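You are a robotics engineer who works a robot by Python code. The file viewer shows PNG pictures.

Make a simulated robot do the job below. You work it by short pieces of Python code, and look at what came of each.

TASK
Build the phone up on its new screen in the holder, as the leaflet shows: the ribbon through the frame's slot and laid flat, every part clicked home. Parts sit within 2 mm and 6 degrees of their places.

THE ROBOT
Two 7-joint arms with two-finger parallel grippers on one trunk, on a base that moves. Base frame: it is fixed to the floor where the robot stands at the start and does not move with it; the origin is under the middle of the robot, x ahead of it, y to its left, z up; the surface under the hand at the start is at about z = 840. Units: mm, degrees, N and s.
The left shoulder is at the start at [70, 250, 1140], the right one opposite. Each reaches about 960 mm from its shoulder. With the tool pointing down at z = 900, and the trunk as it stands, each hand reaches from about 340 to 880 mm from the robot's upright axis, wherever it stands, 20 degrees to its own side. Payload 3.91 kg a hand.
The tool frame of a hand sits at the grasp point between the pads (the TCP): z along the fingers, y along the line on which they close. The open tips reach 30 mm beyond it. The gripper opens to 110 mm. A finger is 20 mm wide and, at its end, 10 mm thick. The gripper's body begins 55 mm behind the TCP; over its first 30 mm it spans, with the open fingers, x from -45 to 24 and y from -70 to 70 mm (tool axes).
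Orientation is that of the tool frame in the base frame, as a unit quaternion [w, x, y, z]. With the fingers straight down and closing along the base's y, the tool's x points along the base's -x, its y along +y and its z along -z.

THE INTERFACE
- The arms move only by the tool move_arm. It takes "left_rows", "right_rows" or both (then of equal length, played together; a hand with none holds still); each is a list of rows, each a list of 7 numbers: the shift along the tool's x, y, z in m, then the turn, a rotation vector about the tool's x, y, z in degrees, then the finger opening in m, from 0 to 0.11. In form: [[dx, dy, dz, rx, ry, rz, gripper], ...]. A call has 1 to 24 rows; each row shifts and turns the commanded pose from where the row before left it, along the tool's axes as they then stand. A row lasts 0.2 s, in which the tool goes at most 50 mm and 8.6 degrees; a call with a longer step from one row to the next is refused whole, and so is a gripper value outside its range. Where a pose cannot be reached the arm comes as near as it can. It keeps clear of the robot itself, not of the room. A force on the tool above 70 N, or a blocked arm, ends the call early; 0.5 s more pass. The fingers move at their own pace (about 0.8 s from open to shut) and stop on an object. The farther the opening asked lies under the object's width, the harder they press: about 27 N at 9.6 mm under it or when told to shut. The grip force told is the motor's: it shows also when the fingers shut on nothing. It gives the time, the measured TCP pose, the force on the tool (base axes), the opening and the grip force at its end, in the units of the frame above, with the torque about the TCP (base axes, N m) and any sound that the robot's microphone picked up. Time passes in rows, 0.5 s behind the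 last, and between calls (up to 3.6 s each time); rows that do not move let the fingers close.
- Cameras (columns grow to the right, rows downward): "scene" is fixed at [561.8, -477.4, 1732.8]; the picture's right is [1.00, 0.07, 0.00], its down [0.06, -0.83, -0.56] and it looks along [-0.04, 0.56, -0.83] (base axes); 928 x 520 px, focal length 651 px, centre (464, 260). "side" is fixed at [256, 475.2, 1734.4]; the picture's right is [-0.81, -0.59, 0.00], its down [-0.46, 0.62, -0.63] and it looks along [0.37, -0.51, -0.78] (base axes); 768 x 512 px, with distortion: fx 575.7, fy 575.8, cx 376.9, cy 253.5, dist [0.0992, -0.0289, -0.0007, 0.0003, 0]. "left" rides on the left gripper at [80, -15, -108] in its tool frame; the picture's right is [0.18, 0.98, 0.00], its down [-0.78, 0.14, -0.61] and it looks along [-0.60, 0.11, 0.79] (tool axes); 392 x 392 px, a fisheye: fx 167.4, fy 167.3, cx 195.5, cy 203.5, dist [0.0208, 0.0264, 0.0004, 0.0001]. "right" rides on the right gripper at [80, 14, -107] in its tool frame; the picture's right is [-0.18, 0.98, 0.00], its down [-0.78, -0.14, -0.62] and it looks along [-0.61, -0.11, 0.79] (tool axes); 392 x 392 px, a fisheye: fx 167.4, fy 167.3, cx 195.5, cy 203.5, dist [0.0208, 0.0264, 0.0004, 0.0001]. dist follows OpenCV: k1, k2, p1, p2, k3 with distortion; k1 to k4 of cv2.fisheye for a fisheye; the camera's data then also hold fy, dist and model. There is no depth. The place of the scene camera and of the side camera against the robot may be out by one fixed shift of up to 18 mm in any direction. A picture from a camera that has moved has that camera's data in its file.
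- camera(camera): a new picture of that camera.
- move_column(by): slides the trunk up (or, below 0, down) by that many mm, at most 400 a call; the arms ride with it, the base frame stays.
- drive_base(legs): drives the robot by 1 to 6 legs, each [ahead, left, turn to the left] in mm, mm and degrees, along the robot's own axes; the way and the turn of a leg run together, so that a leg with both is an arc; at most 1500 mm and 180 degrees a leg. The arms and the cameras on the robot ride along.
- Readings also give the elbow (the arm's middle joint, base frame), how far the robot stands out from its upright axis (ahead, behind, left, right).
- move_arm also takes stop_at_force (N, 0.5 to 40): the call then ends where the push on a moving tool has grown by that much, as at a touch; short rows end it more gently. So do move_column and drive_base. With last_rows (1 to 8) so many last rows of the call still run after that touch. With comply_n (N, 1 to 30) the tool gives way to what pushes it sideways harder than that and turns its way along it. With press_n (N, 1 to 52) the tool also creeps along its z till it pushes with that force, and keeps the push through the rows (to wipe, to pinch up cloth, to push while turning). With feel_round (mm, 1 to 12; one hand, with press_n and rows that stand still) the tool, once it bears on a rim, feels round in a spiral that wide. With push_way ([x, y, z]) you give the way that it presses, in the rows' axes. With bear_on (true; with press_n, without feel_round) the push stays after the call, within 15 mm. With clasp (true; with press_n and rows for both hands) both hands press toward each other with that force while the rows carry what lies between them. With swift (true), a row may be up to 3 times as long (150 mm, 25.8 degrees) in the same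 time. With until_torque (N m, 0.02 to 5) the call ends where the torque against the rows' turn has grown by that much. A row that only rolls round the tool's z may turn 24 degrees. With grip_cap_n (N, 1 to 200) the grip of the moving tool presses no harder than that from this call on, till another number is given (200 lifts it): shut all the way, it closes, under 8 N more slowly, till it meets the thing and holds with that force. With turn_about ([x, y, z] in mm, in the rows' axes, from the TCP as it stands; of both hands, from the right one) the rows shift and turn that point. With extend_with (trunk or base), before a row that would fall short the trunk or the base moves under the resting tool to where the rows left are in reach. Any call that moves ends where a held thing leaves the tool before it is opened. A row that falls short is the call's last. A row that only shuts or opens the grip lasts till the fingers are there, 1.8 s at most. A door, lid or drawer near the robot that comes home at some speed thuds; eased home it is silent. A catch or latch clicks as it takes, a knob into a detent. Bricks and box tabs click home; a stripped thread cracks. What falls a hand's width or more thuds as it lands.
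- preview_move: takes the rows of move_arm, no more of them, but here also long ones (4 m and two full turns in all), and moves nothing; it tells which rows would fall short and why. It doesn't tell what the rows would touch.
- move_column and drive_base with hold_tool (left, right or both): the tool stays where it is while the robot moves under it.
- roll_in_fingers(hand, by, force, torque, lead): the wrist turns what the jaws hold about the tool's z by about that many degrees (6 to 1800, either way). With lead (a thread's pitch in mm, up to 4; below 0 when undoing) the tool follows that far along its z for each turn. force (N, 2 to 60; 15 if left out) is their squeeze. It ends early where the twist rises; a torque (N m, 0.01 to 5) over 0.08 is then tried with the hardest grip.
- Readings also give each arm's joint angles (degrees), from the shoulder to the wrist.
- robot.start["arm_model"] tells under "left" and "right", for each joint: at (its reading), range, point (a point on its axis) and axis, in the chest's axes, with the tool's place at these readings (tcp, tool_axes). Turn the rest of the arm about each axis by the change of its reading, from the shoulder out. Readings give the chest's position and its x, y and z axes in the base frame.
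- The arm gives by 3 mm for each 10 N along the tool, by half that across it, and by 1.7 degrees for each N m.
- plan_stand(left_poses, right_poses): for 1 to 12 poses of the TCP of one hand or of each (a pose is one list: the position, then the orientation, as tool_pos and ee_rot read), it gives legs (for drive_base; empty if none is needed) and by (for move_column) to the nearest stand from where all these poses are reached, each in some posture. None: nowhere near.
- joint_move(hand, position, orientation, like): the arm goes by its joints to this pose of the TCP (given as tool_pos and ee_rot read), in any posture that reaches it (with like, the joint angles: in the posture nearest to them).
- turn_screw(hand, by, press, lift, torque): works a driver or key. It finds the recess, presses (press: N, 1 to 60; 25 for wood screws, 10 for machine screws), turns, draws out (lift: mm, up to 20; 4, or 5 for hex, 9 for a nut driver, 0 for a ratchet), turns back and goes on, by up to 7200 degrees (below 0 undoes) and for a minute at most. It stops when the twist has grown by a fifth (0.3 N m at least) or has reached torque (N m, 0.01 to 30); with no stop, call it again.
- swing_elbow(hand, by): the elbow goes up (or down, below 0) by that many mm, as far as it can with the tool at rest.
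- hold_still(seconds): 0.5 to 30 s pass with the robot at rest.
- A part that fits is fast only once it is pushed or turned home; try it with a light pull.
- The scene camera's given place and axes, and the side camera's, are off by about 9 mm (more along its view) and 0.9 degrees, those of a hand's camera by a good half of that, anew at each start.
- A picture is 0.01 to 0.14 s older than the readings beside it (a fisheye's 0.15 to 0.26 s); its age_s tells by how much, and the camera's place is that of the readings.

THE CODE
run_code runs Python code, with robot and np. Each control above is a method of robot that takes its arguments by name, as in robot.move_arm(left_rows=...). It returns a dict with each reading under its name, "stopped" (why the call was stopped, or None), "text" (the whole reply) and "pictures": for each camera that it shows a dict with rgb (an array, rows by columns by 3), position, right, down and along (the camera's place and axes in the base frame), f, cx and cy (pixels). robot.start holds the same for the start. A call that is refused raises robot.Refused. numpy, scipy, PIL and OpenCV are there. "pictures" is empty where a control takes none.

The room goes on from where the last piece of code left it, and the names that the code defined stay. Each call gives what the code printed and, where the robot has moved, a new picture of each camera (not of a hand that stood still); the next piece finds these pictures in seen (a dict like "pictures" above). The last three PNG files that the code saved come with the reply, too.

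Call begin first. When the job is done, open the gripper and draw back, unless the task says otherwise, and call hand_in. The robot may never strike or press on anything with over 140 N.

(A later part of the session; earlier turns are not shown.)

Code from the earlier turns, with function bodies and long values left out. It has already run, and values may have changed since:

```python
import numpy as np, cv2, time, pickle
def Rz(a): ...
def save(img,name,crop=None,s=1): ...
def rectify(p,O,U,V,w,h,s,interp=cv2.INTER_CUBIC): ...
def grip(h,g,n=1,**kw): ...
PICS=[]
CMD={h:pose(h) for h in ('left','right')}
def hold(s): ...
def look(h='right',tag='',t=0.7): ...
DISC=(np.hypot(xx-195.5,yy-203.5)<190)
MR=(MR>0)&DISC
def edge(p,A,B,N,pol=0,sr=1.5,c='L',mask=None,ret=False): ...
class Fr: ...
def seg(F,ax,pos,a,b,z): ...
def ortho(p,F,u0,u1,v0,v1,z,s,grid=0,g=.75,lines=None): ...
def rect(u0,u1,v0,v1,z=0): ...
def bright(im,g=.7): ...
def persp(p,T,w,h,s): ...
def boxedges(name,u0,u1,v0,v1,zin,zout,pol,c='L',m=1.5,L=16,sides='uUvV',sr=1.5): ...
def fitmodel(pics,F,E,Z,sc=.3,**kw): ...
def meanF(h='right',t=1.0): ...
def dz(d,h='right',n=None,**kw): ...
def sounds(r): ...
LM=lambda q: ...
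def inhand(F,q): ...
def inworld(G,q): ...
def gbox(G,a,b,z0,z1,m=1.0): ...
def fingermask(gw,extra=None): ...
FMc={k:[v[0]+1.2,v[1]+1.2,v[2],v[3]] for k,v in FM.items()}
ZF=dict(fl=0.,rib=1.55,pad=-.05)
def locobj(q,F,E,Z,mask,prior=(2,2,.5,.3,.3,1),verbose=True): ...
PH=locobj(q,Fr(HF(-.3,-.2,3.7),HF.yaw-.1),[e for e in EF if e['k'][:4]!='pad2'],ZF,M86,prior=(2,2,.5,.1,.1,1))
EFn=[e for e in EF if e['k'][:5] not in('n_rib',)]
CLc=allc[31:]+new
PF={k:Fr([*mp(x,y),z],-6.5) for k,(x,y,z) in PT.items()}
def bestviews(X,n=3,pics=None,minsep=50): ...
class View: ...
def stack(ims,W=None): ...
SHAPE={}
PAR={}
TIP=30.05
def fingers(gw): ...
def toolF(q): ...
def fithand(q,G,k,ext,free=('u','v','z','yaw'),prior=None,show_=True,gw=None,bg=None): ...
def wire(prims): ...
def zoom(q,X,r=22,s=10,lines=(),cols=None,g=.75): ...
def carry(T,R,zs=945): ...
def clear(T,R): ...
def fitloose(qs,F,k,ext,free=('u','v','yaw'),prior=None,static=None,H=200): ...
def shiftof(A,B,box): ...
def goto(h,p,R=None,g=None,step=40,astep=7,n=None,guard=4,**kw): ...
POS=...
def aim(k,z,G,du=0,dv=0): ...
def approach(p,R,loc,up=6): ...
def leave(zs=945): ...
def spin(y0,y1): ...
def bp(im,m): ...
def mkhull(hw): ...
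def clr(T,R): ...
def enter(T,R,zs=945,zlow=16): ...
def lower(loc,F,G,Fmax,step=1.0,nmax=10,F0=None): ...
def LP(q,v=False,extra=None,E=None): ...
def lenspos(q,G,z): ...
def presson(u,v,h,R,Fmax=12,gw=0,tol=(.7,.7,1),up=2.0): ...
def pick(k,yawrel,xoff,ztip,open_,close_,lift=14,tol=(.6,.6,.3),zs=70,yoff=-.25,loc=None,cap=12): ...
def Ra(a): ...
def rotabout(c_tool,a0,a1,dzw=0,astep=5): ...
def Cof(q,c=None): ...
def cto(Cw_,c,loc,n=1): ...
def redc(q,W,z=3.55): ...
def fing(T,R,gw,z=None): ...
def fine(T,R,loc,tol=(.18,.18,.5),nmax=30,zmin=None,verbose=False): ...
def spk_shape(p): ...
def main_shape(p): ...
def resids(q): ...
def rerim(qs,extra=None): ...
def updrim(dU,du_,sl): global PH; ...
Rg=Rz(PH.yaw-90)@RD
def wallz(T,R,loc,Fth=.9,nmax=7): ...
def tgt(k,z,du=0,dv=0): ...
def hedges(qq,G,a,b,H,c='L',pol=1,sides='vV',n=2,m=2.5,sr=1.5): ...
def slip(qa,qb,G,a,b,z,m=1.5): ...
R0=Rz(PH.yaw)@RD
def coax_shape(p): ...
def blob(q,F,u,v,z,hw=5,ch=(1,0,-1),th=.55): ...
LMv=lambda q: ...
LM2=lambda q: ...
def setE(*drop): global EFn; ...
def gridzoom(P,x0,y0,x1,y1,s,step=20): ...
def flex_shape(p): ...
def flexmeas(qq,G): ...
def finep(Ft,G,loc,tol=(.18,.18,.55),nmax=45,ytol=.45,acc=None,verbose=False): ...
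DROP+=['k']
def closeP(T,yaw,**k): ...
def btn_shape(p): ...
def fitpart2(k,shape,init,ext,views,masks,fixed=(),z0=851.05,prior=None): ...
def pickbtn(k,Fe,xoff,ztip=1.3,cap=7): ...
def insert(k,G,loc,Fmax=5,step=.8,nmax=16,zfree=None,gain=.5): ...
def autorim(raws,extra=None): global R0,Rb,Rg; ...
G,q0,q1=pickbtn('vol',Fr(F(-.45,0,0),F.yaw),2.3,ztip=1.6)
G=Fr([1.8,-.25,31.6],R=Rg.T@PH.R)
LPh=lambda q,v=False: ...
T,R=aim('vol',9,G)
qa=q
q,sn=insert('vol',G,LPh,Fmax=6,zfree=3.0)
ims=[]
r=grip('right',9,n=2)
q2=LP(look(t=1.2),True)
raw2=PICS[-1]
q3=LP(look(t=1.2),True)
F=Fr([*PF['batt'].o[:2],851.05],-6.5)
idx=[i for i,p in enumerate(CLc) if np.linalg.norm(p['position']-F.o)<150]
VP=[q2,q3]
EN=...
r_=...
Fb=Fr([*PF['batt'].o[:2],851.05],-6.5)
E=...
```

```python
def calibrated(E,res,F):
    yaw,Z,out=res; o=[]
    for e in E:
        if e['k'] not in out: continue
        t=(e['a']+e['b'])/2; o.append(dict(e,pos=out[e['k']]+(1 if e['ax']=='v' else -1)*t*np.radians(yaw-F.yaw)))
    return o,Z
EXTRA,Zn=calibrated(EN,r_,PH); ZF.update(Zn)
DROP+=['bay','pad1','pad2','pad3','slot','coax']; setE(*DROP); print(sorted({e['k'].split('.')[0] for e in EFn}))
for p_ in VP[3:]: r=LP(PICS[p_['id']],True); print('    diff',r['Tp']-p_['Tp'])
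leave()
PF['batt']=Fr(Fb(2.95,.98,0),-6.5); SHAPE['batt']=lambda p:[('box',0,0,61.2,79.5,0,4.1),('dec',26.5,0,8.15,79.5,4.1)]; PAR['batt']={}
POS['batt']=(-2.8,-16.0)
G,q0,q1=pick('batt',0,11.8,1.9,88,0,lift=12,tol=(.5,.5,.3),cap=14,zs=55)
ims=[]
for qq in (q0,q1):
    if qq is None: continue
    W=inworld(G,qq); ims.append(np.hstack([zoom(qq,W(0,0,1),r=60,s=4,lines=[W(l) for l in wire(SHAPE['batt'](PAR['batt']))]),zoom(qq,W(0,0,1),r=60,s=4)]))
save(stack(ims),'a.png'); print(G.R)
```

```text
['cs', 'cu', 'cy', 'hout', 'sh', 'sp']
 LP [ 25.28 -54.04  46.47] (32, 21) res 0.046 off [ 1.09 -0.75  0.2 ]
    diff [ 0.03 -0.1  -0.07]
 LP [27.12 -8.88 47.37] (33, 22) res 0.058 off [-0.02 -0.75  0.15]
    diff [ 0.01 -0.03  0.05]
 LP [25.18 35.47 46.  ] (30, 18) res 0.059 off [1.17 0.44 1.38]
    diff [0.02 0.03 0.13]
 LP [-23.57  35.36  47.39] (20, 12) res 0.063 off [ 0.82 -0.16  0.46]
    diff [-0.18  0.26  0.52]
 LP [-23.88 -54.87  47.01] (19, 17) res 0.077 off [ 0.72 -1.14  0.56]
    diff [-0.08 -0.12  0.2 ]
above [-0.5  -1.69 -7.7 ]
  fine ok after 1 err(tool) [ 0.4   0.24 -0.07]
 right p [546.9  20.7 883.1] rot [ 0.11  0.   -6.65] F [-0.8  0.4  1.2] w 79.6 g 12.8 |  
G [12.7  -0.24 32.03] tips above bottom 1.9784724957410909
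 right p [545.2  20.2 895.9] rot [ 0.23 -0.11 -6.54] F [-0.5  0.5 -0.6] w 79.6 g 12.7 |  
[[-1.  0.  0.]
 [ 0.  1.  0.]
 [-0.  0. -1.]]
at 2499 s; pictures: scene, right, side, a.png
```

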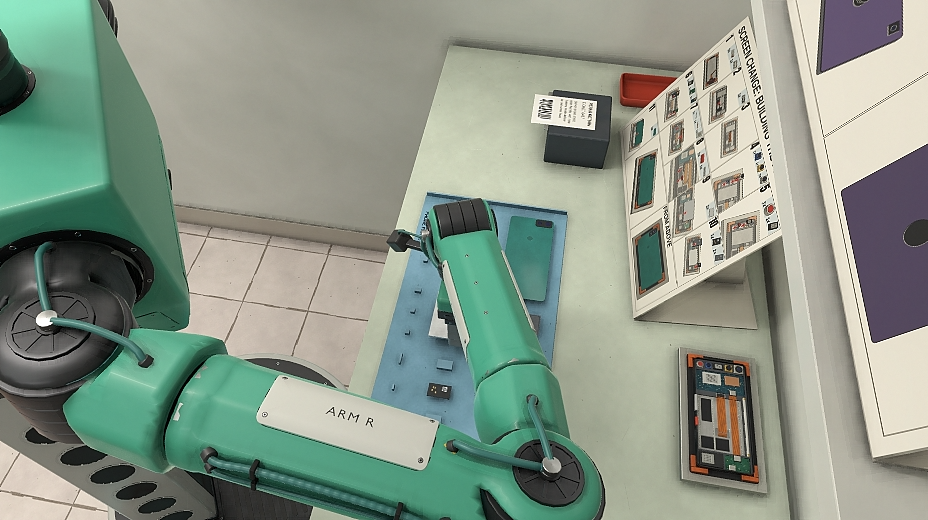

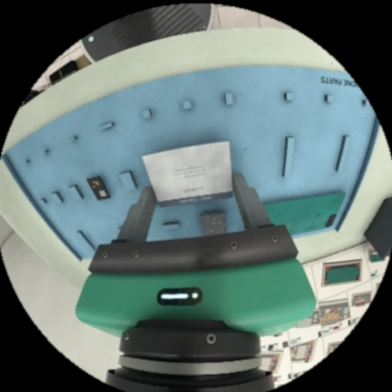

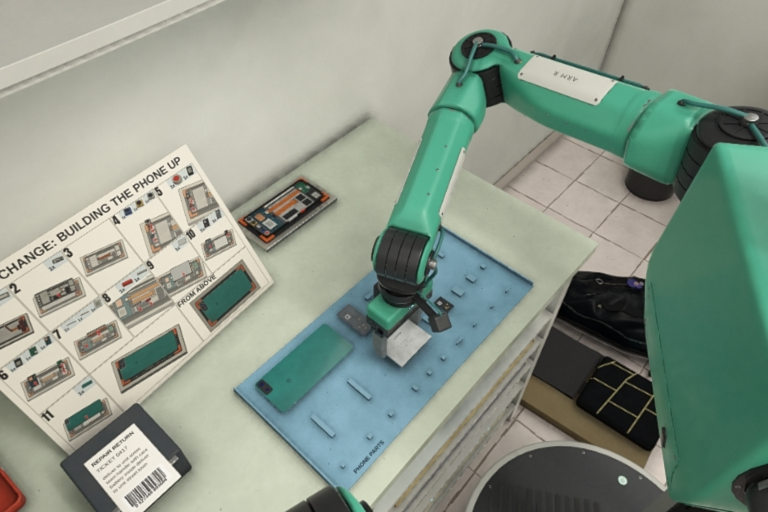

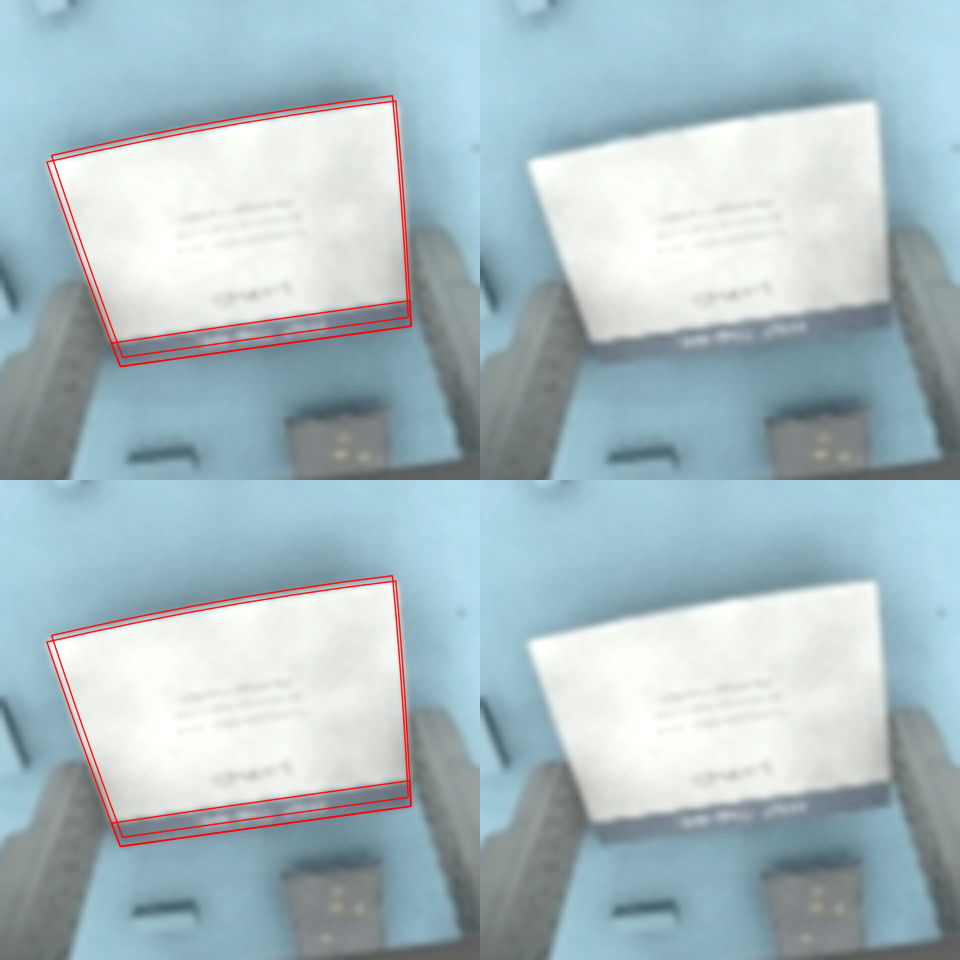

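```python
EBt=[dict(e,b=min(e['b'],20)) if e['ax']=='v' else e for e in boxedges('b',-30.58,30.57,-39.85,39.85,'t','t',1,m=3,L=10,sr=1.3,sides='uvV') if e['ax']=='u' or e['a']<12]+boxedges('band',-30,22.43,-39.8,39.8,'t','t',1,m=3,L=10,sr=1.3,sides='U')+boxedges('e',-30,30.57,-39.8,39.8,'t','t',0,m=3,L=10,sr=1.3,sides='U')
ZB=dict(t=4.1)
G0=Fr([12.5,-.24,32.0],R=R0.T@PH.R)
def inh(qq,G0,E,Z,pz=.3,tilt=.02,v=True):
    Wn=locobj(qq,inworld(G0,qq),E,Z,fingermask(qq['gw']+1),prior=(2,2,pz,tilt,tilt,1),verbose=v); return inhand(Wn,qq)
for qq in (q0,q1):
    for pz,tl in ((.05,.02),(1.5,.02),(1.5,2)): print(inh(qq,G0,EBt,ZB,pz,tl))
G=G0; LPh=lambda q,v=False:LP(q,v,extra=[gbox(G,61.2,79.6,0,4.1)])
T,R=aim('batt',9,G); print(PH.inv(T),clr(T,R))
enter(T+[0,0,6],R,zlow=16)
approach(T,R,LPh,up=3)
q=LPh(look(),True); resids(q); print(inh(q,G0,EBt,ZB,.05),inh(q,G0,EBt,ZB,1.5,2))
```

```text
obj n,res (21, 0.08401237755376825) shift [-0.37  0.06  0.01] rot [ 0.   -0.01  0.16]
Fr([12.87 -0.18 31.99] yaw 179.84)
 obj n,res (21, 0.061236594261994876) shift [-0.44  0.06  0.14] rot [ 0.   -0.    0.15]
Fr([12.94 -0.18 31.86] yaw 179.85)
 obj n,res (21, 0.03817842538328688) shift [-0.15  0.   -0.38] rot [ 0.06 -0.7   0.17]
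Fr([12.65 -0.24 32.38] yaw 179.83)
 obj n,res (21, 0.08928832364941598) shift [-0.38  0.06  0.01] rot [ 0.   -0.01  0.2 ]
Fr([12.88 -0.18 31.99] yaw 179.80)
 obj n,res (21, 0.08171694788953962) shift [-0.48  0.06  0.19] rot [ 0.  -0.   0.2]
Fr([12.98 -0.18 31.81] yaw 179.80)
 obj n,res (21, 0.036708777390859176) shift [-0.2   0.01 -0.33] rot [ 0.08 -0.72  0.23]
Fr([12.7  -0.23 32.33] yaw 179.77)
[  9.7  -15.76  41.  ] (np.float64(105.75683813974996), np.float64(26.30000000000001))
approach [-0.88 -0.39 -2.28]
 LP [  8.49 -16.19  41.12] (30, 19) res 0.080 off [ 0.15 -1.61  1.03]
   sh.u [-0.08]
   sh.U [0.07]
   sh.v [-0.1, -0.17]
   sh.V [0.0, 0.05]
   cu.u [0.27]
   cu.v [-0.1]
   cu.V [0.11, 0.11]
   sp.u [0.17]
   sp.U [0.21]
   sp.v [-0.01, -0.12]
   cs.u [0.31]
   cs.v [-0.11]
   cy.u [-0.72]
   cy.v [-0.6]
   cy.V [0.34]
   hout.u [0.02, 0.06, 0.0, -0.03, 0.07, 0.06, 0.06, 0.03, -0.05, -0.01, 0.01, 0.02, 0.03, -0.01]
   hout.U [-0.3, -0.28, -0.24, -0.28, -0.24, -0.1, -0.16, -0.26, -0.14, -0.06]
   hout.v [0.02, 0.06, -0.13, -0.23]
   hout.V [0.11, 0.11, 0.12, 0.19]
 obj n,res (25, 0.12179712496806311) shift [-0.79  0.13  0.64] rot [ 0.   -0.01  0.1 ]
 obj n,res (25, 0.09881550055666775) shift [-0.67  0.09  0.75] rot [-0.45 -1.48 -0.13]
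Fr([13.29 -0.11 31.36] yaw 179.90) Fr([13.17 -0.15 31.25] yaw -179.88)
at 2511 s; pictures: scene, right, side
```

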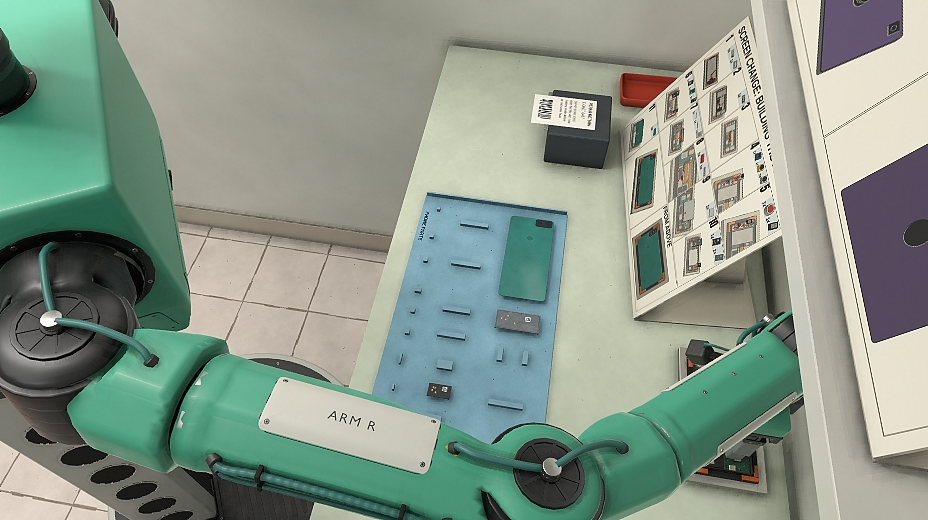

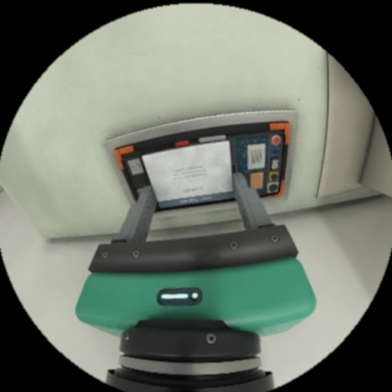

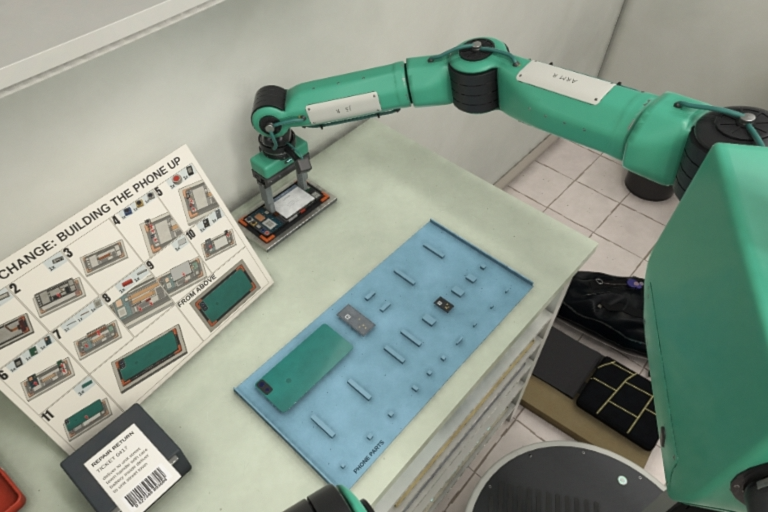

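```python
print(slip(q1,q,G0,50,60,4.1))
G=Fr([12.8,-.2,32.0],R=R0.T@PH.R@Rz(.17))
q,ok=finep(tgt('batt',6.8),G,LPh,tol=(.4,.4,.7),nmax=15,ytol=.35)
goto('right',CMD['right'][0]+[0,0,-3.5],n=3)
q,ok=finep(tgt('batt',2.9),G,LPh,tol=(.2,.2,.55),nmax=40,ytol=.2)
q,sn=insert('batt',G,LPh,Fmax=3,step=.7,zfree=1.3,gain=.3,nmax=8); print(sn,slip(q1,q,G0,50,60,4.1))
W=inworld(G,q); L=[W(l) for l in wire(SHAPE['batt'](PAR['batt']))]
save(np.hstack([zoom(q,W(0,0,1),r=65,s=4,lines=L),zoom(q,W(0,0,1),r=65,s=4)]),'a.png')
```

```text
(array([0.4 , 0.08]), 0.95)
  finep ok after 2 err [-0.33  0.04  0.39] yaw -0.10
  finep ok after 9 err [ 0.03 -0.08  0.08] yaw -0.08
  part [ -3.1  -15.99   1.47] yaw -0.07 F [-2.05  1.   -0.1 ] ['heard: snap']
True (array([0.4, 0.1]), 0.95)
at 2541 s; pictures: scene, right, side, a.png
```

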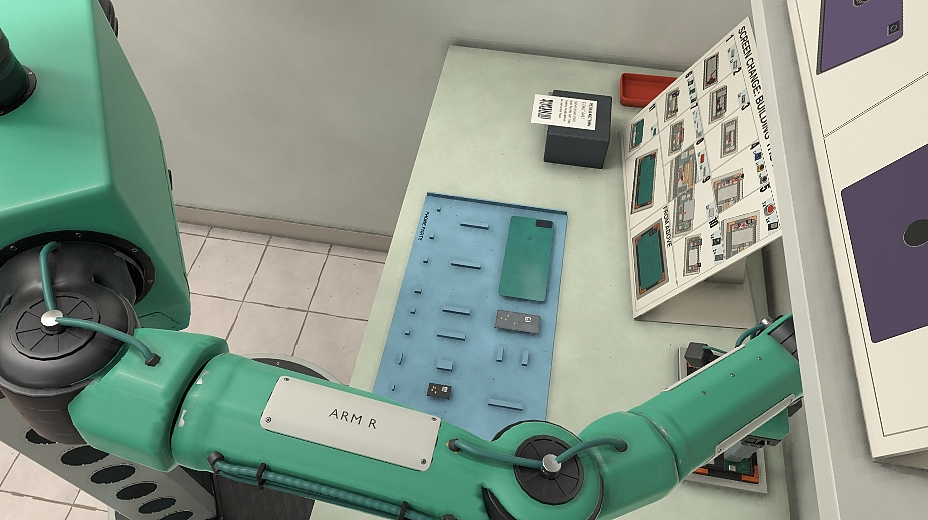

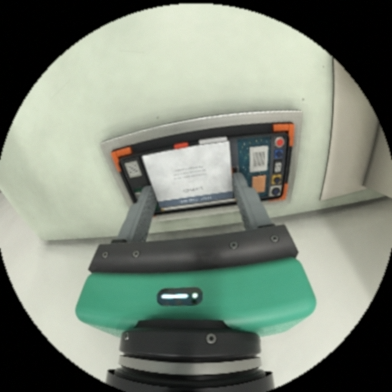

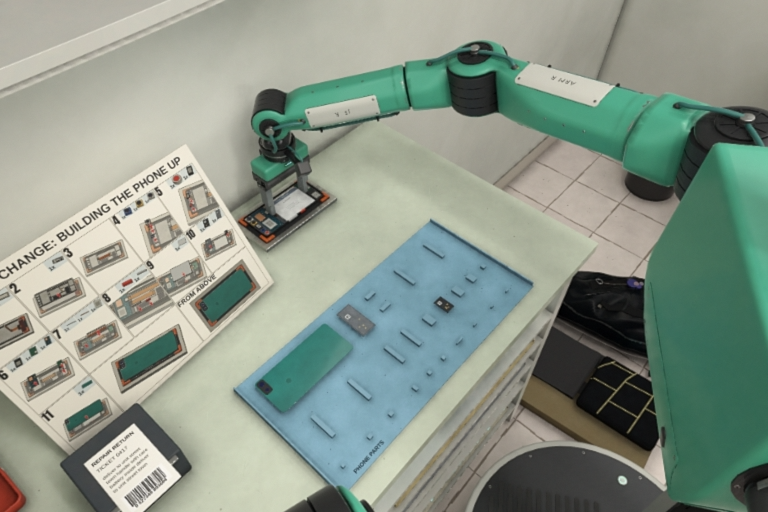

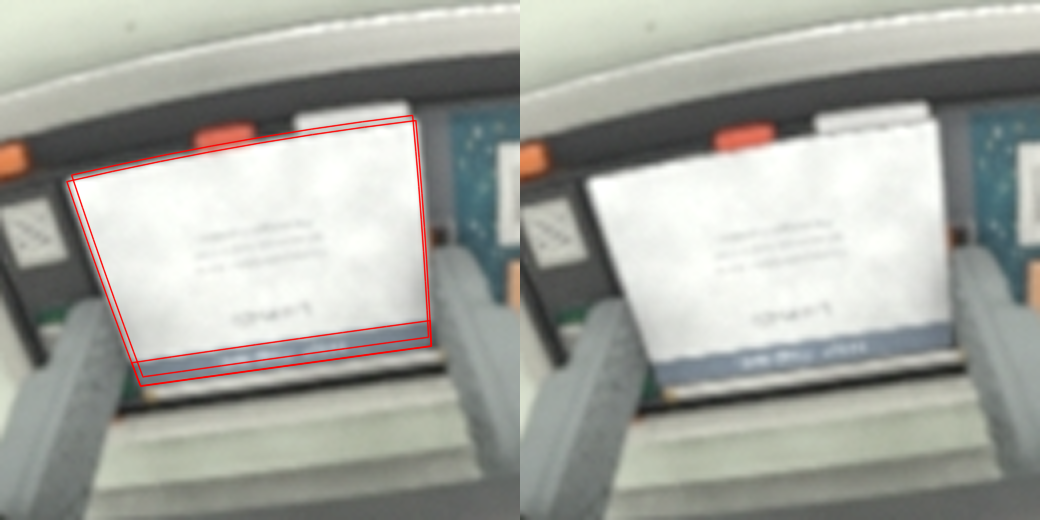

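```python
r=grip('right',86,n=3); print(sounds(r),meanF(t=.8)); dz(12,n=3); qa=LP(look(t=1),True); Wk=tgt('batt',1.0)
Wn=locobj(qa,Wk,EBt,ZB,fingermask(qa['gw']),prior=(2,2,.02,.02,.02,1))
grip('right',0,n=6,grip_cap_n=20); hold(1)
q=presson(-2.8,-16,5.8,R0,Fmax=9,tol=(1.5,1.5,1),up=3)
for uv in ((-21,11),(-21,-43),(16,-43),(16,11)):
    print(uv); q=presson(*uv,5.5,R0,Fmax=1.5,tol=(1,1,1),up=2.2)
```

```text
[] [-0.36 -0.07 -0.11]
 LP [  9.95 -15.97  46.45] (29, 19) res 0.090 off [0.82 0.33 0.71]
 obj n,res (23, 0.2383142148447036) shift [-0.2  -0.24  0.01] rot [-0.   -0.   -0.76]
  tip [ -3.05 -15.8    7.79] F [-0.22 -0.14  0.22] T [0.01, 0.03, 0.01] []
  tip [ -2.84 -15.87   6.59] F [0.17 0.08 0.04] T [0.0, 0.01, -0.02] []
  tip [ -2.81 -15.81   6.65] F [0.24 0.08 0.15] T [0.01, -0.01, 0.02] []
  tip [ -2.69 -15.44   5.53] F [-0.46 -0.83  1.19] T [-0.02, 0.02, -0.01] []
  tip [ -2.7  -15.5    5.52] F [-0.7   0.1   4.11] T [0.0, 0.04, -0.01] []
  tip [ -2.7  -15.49   5.49] F [-0.69 -0.19  6.08] T [-0.03, 0.03, 0.0] []
  tip [ -2.71 -15.45   5.47] F [-0.73 -0.19  7.87] T [-0.01, 0.06, -0.02] []
  tip [ -2.72 -15.49   5.49] F [-1.18 -0.58  7.92] T [-0.02, 0.01, -0.01] []
  tip [ -2.71 -15.49   5.46] F [-1.17 -0.77  9.55] T [-0.07, 0.1, -0.01] []
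(-21, 11)
  tip [-21.35  10.44   6.26] F [-0.29  0.19  0.26] T [0.0, 0.02, 0.02] []
  tip [-21.36  10.69   5.69] F [ 0.47 -0.18  1.39] T [-0.05, 0.0, 0.0] []
  tip [-21.4   10.86   5.49] F [-0.35 -0.56  4.43] T [-0.08, 0.02, -0.02] []
(-21, -43)
  tip [-20.64 -43.38   7.14] F [ 0.18 -0.39 -0.07] T [-0.01, -0.04, -0.02] []
  tip [-20.54 -43.     5.95] F [0.33 0.11 0.37] T [0.01, 0.02, -0.02] []
  tip [-20.45 -43.7    5.41] F [ 0.26 -0.21  1.16] T [-0.03, 0.02, 0.02] []
  tip [-20.45 -43.69   5.23] F [-0.03 -1.12  2.26] T [-0.05, -0.01, 0.02] []
(16, -43)
  tip [ 15.93 -43.63   6.78] F [ 0.2  -0.36  0.08] T [-0.02, -0.01, -0.02] []
  tip [ 16.04 -43.13   5.65] F [-0.16 -0.08 -0.11] T [-0.01, -0.02, -0.01] []
  tip [ 16.3  -43.61   5.17] F [0.32 0.15 1.68] T [0.03, 0.04, -0.02] []
(16, 11)
  tip [16.08 11.58  6.97] F [ 0.12 -0.26  0.17] T [-0.02, -0.02, -0.01] []
  tip [16.41 11.23  5.86] F [-0.08 -0.12  0.01] T [0.02, 0.0, 0.02] []
  tip [15.85 11.12  5.47] F [1.08 0.45 1.9 ] T [-0.01, -0.03, 0.0] []
at 2616 s; pictures: scene, right, side
```

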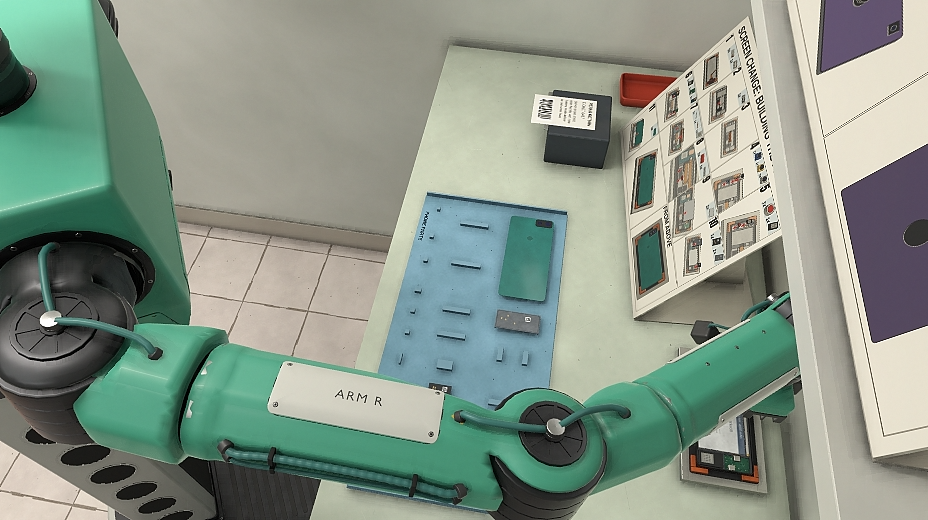

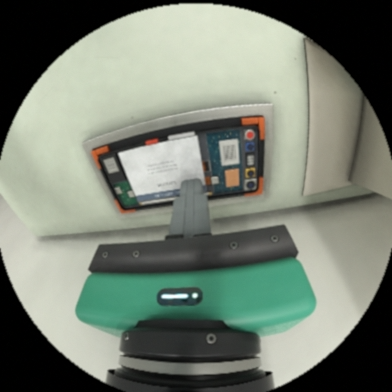

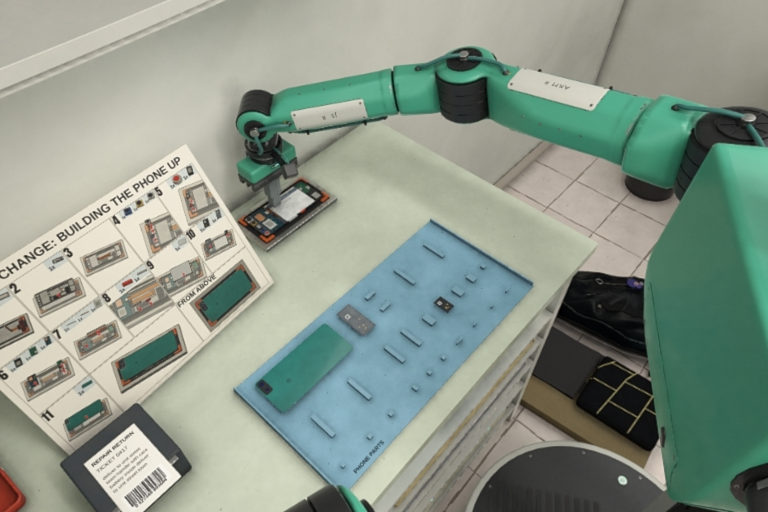

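```python
VP=[]
for uv in ((25,35),(25,-10),(25,-60),(-20,-60)):
    goto('right',PH(*uv,TIP+16),R0,g=100,step=20); VP.append(LP(look(t=1.0),True))
goto('right',PH(-10,-30,TIP+30),step=20); spin(-6.5,-96.5)
for uv in ((-15,-10),(-15,-50),(10,-90),(-15,-110)):
    goto('right',PH(*uv,TIP+16),Rg,g=100,step=20); VP.append(LP(look(t=1.0),True))
rawVP=[PICS[p_['id']] for p_ in VP]
save(np.vstack([ortho(qq,PH,-46,46,-90,90,2,6,grid=10) for qq in (VP[1],VP[-2])]),'c.png')
leave()
rows=[];r2=[]
for k,(a,b) in (('cov_s',(22,16)),('cov_b',(40,22))):
    F=PF[k]; s=8 if k=='cov_s' else 5
    idx=bestviews(F.o,5,minsep=30); print(k,[(i,F.inv(CLc[i]['position']).round().tolist()) for i in idx])
    rows.append(np.hstack([ortho(CLc[i],F,-a,a,-b,b,-.6,s,grid=5 if s==8 else 10,g=.6) for i in idx]))
    r2.append(np.hstack([bright(persp(CLc[i],F(0,0,-2),2.3*a,1.7*a,260/(2.3*a)),.55) for i in idx]))
save(stack(rows),'a.png'); save(stack(r2),'b.png')
```

```text
LP [25.59 35.79 49.35] (24, 19) res 0.065 off [ 0.34 -0.66  0.36]
 LP [26.23 -9.8  49.59] (27, 22) res 0.053 off [-0.64 -0.94  0.2 ]
 LP [ 25.28 -58.87  49.36] (26, 20) res 0.090 off [ 0.42 -0.98  0.82]
 LP [-19.75 -59.72  49.19] (15, 17) res 0.054 off [ 0.88 -0.83 -0.35]
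 LP [-14.18 -10.31  49.33] (21, 15) res 0.086 off [ 0.65 -0.73  0.9 ]
 LP [-14.93 -49.23  48.78] (27, 19) res 0.108 off [ 0.09 -0.48  0.76]
 LP [ 11.28 -89.8   48.7 ] (28, 17) res 0.058 off [ 0.58 -1.06  1.08]
 LP [ -14.86 -109.1    49.11] (25, 12) res 0.032 off [ 0.13 -0.93 -0.46]
cov_s [(25, [-10.0, 39.0, 72.0]), (33, [51.0, 5.0, 75.0]), (43, [-45.0, 40.0, 75.0]), (32, [50.0, -67.0, 73.0]), (30, [95.0, 132.0, 74.0])]
cov_b [(40, [-56.0, 3.0, 75.0]), (16, [8.0, 68.0, 71.0]), (36, [46.0, -49.0, 76.0]), (37, [74.0, 19.0, 75.0]), (39, [-54.0, -59.0, 74.0])]
at 2638 s; pictures: scene, right, side, c.png, a.png, b.png
```

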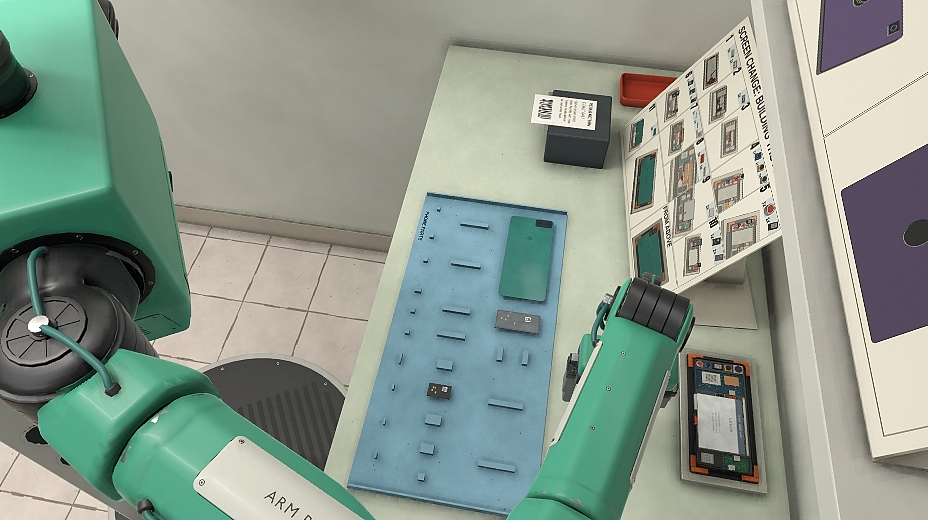

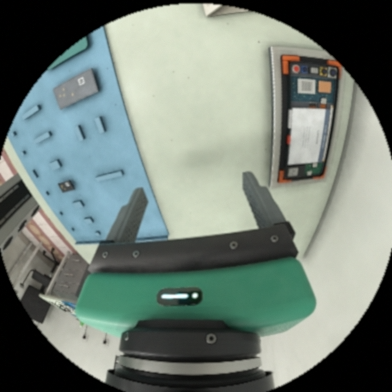

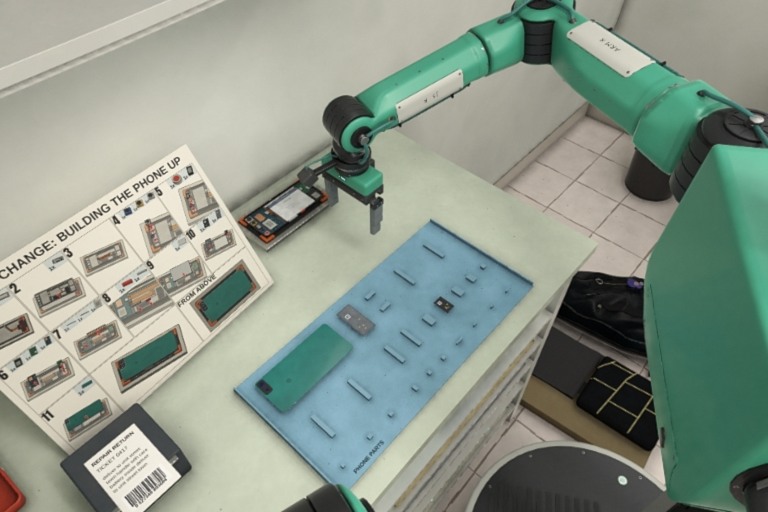

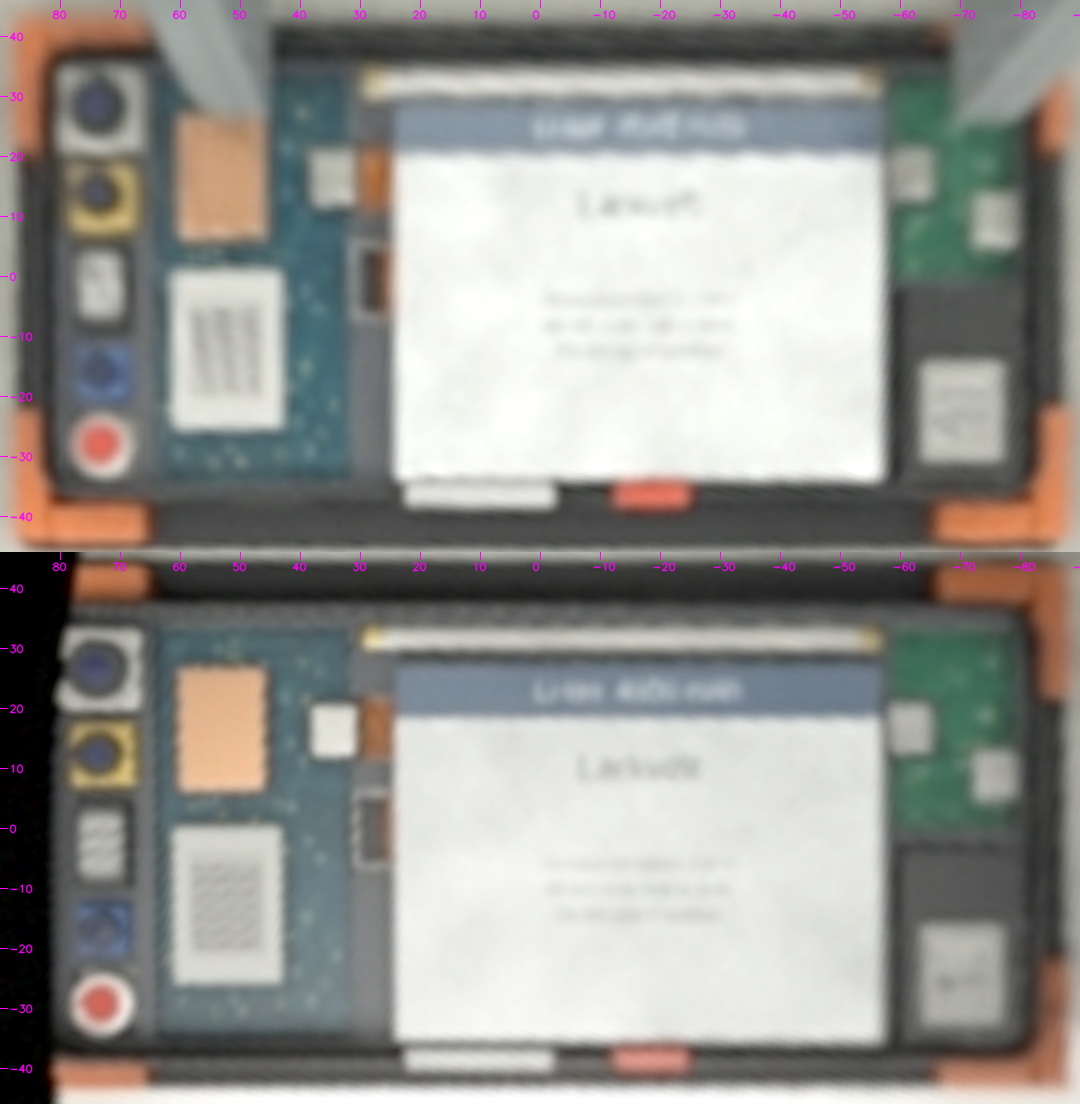

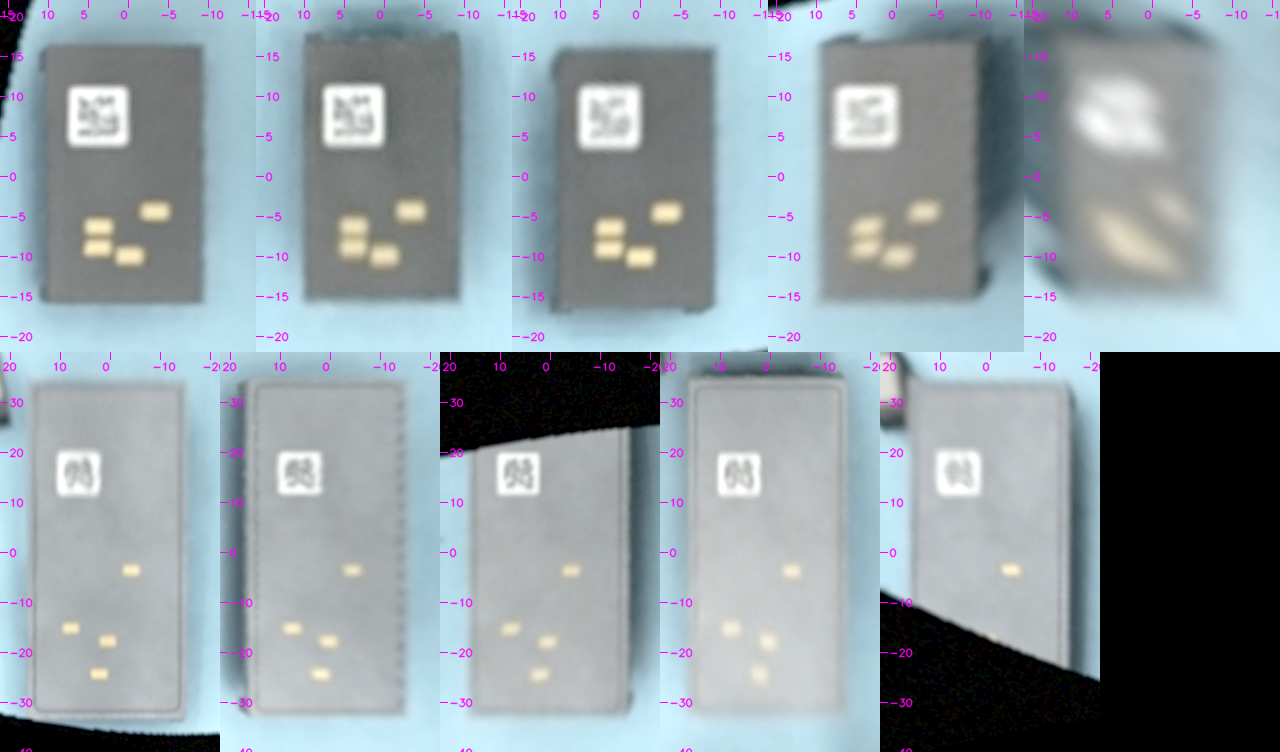

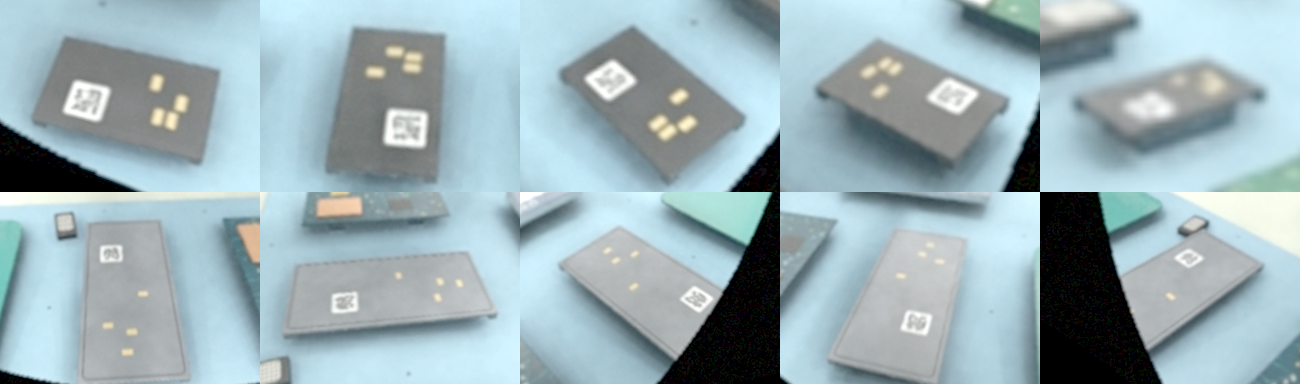

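```python
CV={}
for k,(u0,u1,v0,v1),qr in (('cov_s',(-15.6,16.4,-9.3,10),(3.7,11.2,0,7.5)),('cov_b',(-32.5,34.3,-15,15.8),(11.5,20,1.8,10.3))):
    F=Fr([*PF[k].o[:2],851.05],-6.5); ii=[i for i,p in enumerate(CLc) if np.linalg.norm(p['position']-F.o)<135]
    E=boxedges('o',u0,u1,v0,v1,'t','b',-1,m=3.5,L=10,sr=1.3)+boxedges('qr',*qr,'t','t',1,m=1.2,sr=.9)
    CV[k]=(F,fitmodel([CLc[i] for i in ii],F,E,dict(t=1.3,b=0.),masks=[MR]*len(ii)))
EBP=[dict(e,b=min(e['b'],16)) if e['ax']=='v' else e for e in boxedges('bt',-33.4,27.8,-55.85,23.85,'bt','bt',1,m=3,L=12,sr=1.3,sides='vV') if e['a']<10]+boxedges('band',-33,19.6,-55.8,23.8,'bt','bt',1,m=3,L=12,sr=1.3,sides='U')+[e for e in boxedges('bt',-33.4,27.8,-55.85,-25,'bt','bt',1,m=3,L=12,sr=1.3,sides='u')]
r_=fitmodel(VP,PH,EBP,dict(bt=5.2),masks=[fingermask(p_['gw']) for p_ in VP],sc=.12)
ims=[]
for k,i in (('cov_s',32),('cov_s',43),('cov_s',25),('cov_b',39),('cov_b',16)):
    F=CV[k][0]; cl=F.inv(CLc[i]['position']); o=CV[k][1][2]; vv=o['o.V'] if cl[1]>0 else o['o.v']
    for uu in (o['o.u'],o['o.U']):
        im=bright(rectify(CLc[i],F(uu-6,vv,3),F.R[:,0],-F.R[:,2],12,9,16),.55); im=np.ascontiguousarray(im)
        for z in range(-5,3): y=int((3-z)*16); cv2.line(im,(0,y),(8,y),(255,0,255),1); cv2.putText(im,str(z),(10,y+4),0,.35,(255,0,255),1)
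        ims.append(im)
save(np.vstack([np.hstack(ims[:5]),np.hstack(ims[5:])]),'a.png')
```

```text
n 56 res 0.066 yaw -6.46 {'b': -0.11, 't': 1.15} {'o.U': 16.51, 'o.V': 10.17, 'o.u': -16.16, 'o.v': -9.62, 'qr.U': 11.18, 'qr.V': 7.51, 'qr.u': 3.68, 'qr.v': 0.01}
n 64 res 0.083 yaw -6.69 {'b': 1.19, 't': 1.46} {'o.U': 34.07, 'o.V': 15.41, 'o.u': -32.6, 'o.v': -14.56, 'qr.U': 19.89, 'qr.V': 10.41, 'qr.u': 11.39, 'qr.v': 2.03}
n 96 res 0.04 yaw -6.48 {'bt': 5.01} {'band.U': 18.68, 'bt.V': 23.93, 'bt.u': -34.65, 'bt.v': -56.15}
at 2638 s; pictures: a.png
```

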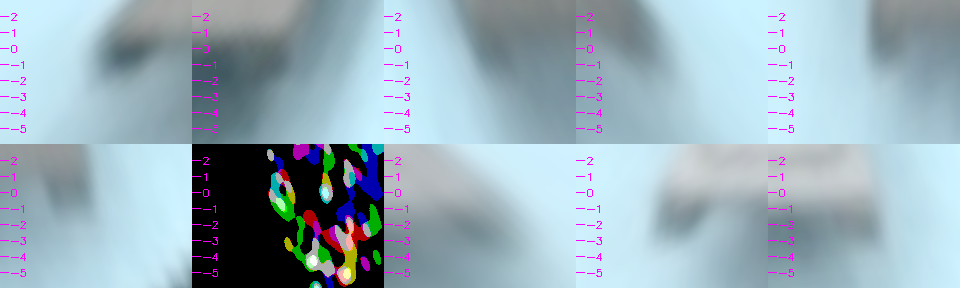

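```python
EXTRA=[e for e in EXTRA if e['k'] not in('cy.u','cy.v','cy.U','cy.V')]; setE(*DROP)
autorim(rawVP[4:7])
VP=[LP(p_,True) for p_ in rawVP]
EBP2=[dict(e,pos=e['pos']-(.4 if e['ax']=='u' else 0)) for e in EBP]
r_=fitmodel(VP,PH,EBP2,dict(bt=5.1),masks=[fingermask(p_['gw']) for p_ in VP],sc=.12)
r3=fitmodel(VP,PH,EXTRA,{k:ZF[k] for k in ('sh','shb','c','cb','sp','cs')},masks=[fingermask(p_['gw']) for p_ in VP],sc=.12)
print({e['k']:round(e['pos'],2) for e in EXTRA})
save(np.vstack([ortho(qq,PH,-46,46,-90,90,2,6,grid=10,lines=[rect(*FMc[k]) for k in ('sub','main','coax','bay','spk')]) for qq in (VP[1],VP[-2])]),'c.png')
```

```text
LP [-13.72 -10.36  49.24] (7, 9) res 0.024 off [ 1.11 -0.83  0.81]
    hout.U 8 off 0.75 slope -0.25 deg
    hout.V 4 off -0.14 slope 0.17 deg
    hout.u 14 off 0.60 slope 0.01 deg
 LP [-14.32 -49.3   48.42] (7, 12) res 0.064 off [ 0.68 -0.62  0.4 ]
    hout.U 12 off 0.63 slope -0.13 deg
    hout.V 4 off -0.17 slope 0.35 deg
    hout.u 14 off 0.67 slope -0.05 deg
    hout.v 4 off 0.75 slope 0.43 deg
 LP [ 11.83 -89.79  48.5 ] (6, 10) res 0.073 off [ 1.13 -1.11  0.88]
    hout.U 14 off 0.59 slope 0.07 deg
    hout.u 14 off 0.70 slope -0.01 deg
    hout.v 4 off 0.24 slope -0.31 deg
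rim 0.6547886205919046 0.6554711529239002 -0.06136820312897296
Fr([ 919.92 -106.34  855.51] yaw -6.56)
 LP [26.13 35.83 49.29] (30, 17) res 0.041 off [ 0.26 -0.64  0.3 ]
 LP [26.82 -9.74 49.56] (32, 21) res 0.041 off [-0.71 -0.89  0.17]
 LP [ 25.95 -58.69  49.32] (31, 19) res 0.051 off [ 0.39 -0.83  0.78]
 LP [-19.05 -59.71  49.03] (19, 17) res 0.048 off [ 0.86 -0.8  -0.51]
 LP [-13.68 -10.34  49.27] (29, 13) res 0.044 off [ 0.49 -0.72  0.84]
 LP [-14.31 -49.28  48.69] (33, 16) res 0.046 off [-0.01 -0.51  0.67]
 LP [ 11.98 -89.81  48.72] (34, 15) res 0.048 off [ 0.53 -1.07  1.09]
 LP [ -14.18 -109.1    49.14] (28, 12) res 0.031 off [ 0.04 -0.9  -0.43]
n 107 res 0.039 yaw -6.45 {'bt': 4.9} {'band.U': 19.27, 'bt.V': 23.95, 'bt.u': -34.18, 'bt.v': -56.16}
n 143 res 0.05 yaw -6.41 {'c': 2.38, 'cb': 1.83, 'cs': 3.51, 'sh': 3.26, 'shb': 2.56, 'sp': 5.13} {'cs.u': 20.39, 'cs.v': 65.63, 'cu.U': 27.51, 'cu.V': 60.2, 'cu.u': 6.86, 'cu.v': 45.66, 'sh.U': 1.15, 'sh.V': 60.94, 'sh.u': -24.94, 'sh.v': 42.82, 'sp.U': -14.68, 'sp.V': -62.1, 'sp.u': -31.16, 'sp.v': -75.71}
{'sh.u': np.float64(-25.11), 'sh.U': np.float64(1.05), 'sh.v': np.float64(42.75), 'sh.V': np.float64(60.93), 'cu.u': np.float64(6.66), 'cu.U': np.float64(27.31), 'cu.v': np.float64(45.68), 'cu.V': np.float64(60.23), 'sp.u': np.float64(-31.02), 'sp.U': np.float64(-14.54), 'sp.v': np.float64(-75.76), 'sp.V': np.float64(-62.06), 'cs.u': np.float64(20.15), 'cs.v': np.float64(65.61)}
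at 2638 s; pictures: c.png
```

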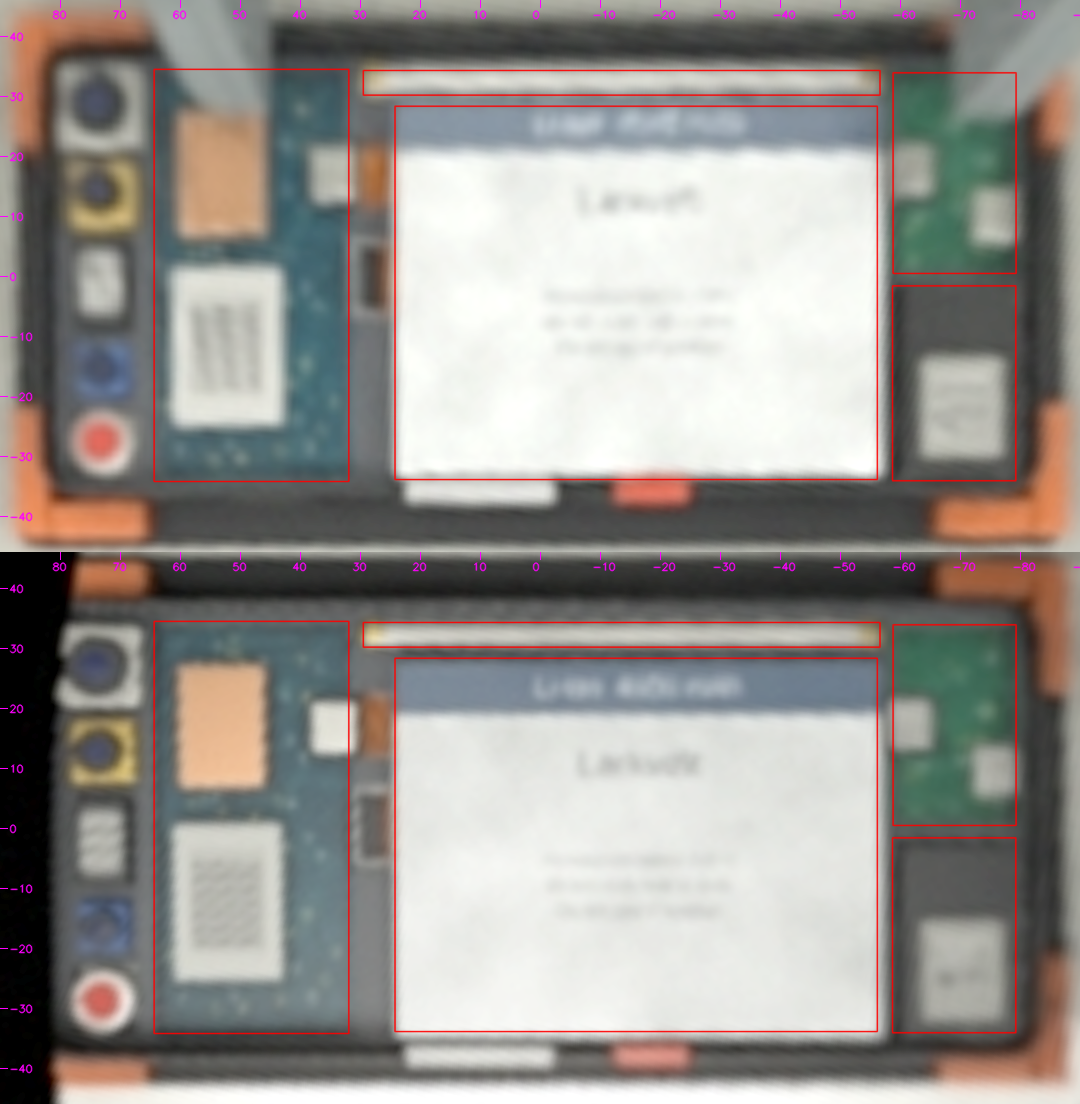

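```python
Eb,Zb=calibrated(EBP2,r_,PH); EXTRA+=Eb; ZF.update(Zb); setE(*DROP)
F=CV['cov_s'][0]; PF['cov_s']=Fr(F(.25,.28,0),-6.48)
SHAPE['cov_s']=lambda p:[('box',0,0,32.2,19.4,0,1.25),('dec',7.18,3.48,7.5,7.5,1.25)]; PAR['cov_s']={}
POS['cov_s']=POS['sub']
G,q0,q1=pick('cov_s',-90,0,-.4,40,0,lift=12,tol=(.6,.4,.3),cap=5,zs=55)
EQs=boxedges('qr',7.18-3.75,7.18+3.75,3.48-3.75,3.48+3.75,'t','t',1,m=1.2,sr=.9)
def qrpos(qq,G,c,h,z):
    W=inworld(G,qq); m=[edge(qq,*seg(W,ax,c[ia]+s*h,c[1-ia]-h+1.3,c[1-ia]+h-1.3,z),-s,1.4,'L',DISC) for ia,ax in enumerate('uv') for s in(-1,1)]
    m=[np.nan if x is None else x[0] for x in m]; return np.round([(m[0]+m[1])/2,(m[2]+m[3])/2],2)
G0=Fr([G.o[0],-.25,G.o[2]],R=Rg.T@PH.R)
ims=[]
for qq in (q0,q1):
    print(qrpos(qq,G0,(7.18,3.48),3.75,1.25),hedges(qq,G0,32.2,19.4,1.25,c='L',pol=-1,sides='vV',n=3,m=4))
    W=inworld(G0,qq); ims.append(np.hstack([zoom(qq,W(0,0,1),r=30,s=8,lines=[W(l) for l in wire(SHAPE['cov_s'](0))]),zoom(qq,W(0,0,1),r=30,s=8)]))
save(stack(ims),'a.png'); print(inhand(PF['cov_s'],LM(PICS[q0['id']-1])))
```

```text
above [-0.16  0.15 -7.61]
  fine FAILED [array([ 0.14, -0.88,  1.82]), array([ 0.26,  0.46, -0.68]), array([ 0.27,  0.48, -0.69]), array([ 0.29,  0.47, -0.7 ]), array([ 0.28,  0.48, -0.7 ]), array([ 0.27,  0.48, -0.68]), array([ 0.27,  0.48, -0.68]), array([ 0.27,  0.5 , -0.67]), array([-0.77, -0.2 ,  1.21]), array([-0.78, -0.22,  1.24])] [-1.1  -0.31 -0.54]
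 right p [522.8 -94.1 881.3] rot [ -0.26   0.13 -96.81] F [-1.2 -0.8  1.9] w 33.0 g 4.3 |  
G [-0.78 -0.33 30.26] tips above bottom 0.20728176520129793
 right p [522.8 -94.5 892.3] rot [ -0.13  -0.   -96.81] F [-0.4 -0.4 -0.1] w 33.0 g 4.5 |  
[ 0.01 -0.05] {'v': [0.18, -0.12, -0.32], 'V': [0.72, 0.85, 0.73]}
[ 0.01 -0.06] {'v': [0.35, 0.02, -0.15], 'V': [0.25, 0.39, 0.02]}
Fr([-0.44 -1.3  30.19] yaw 89.62)
at 2667 s; pictures: scene, right, side, a.png
```

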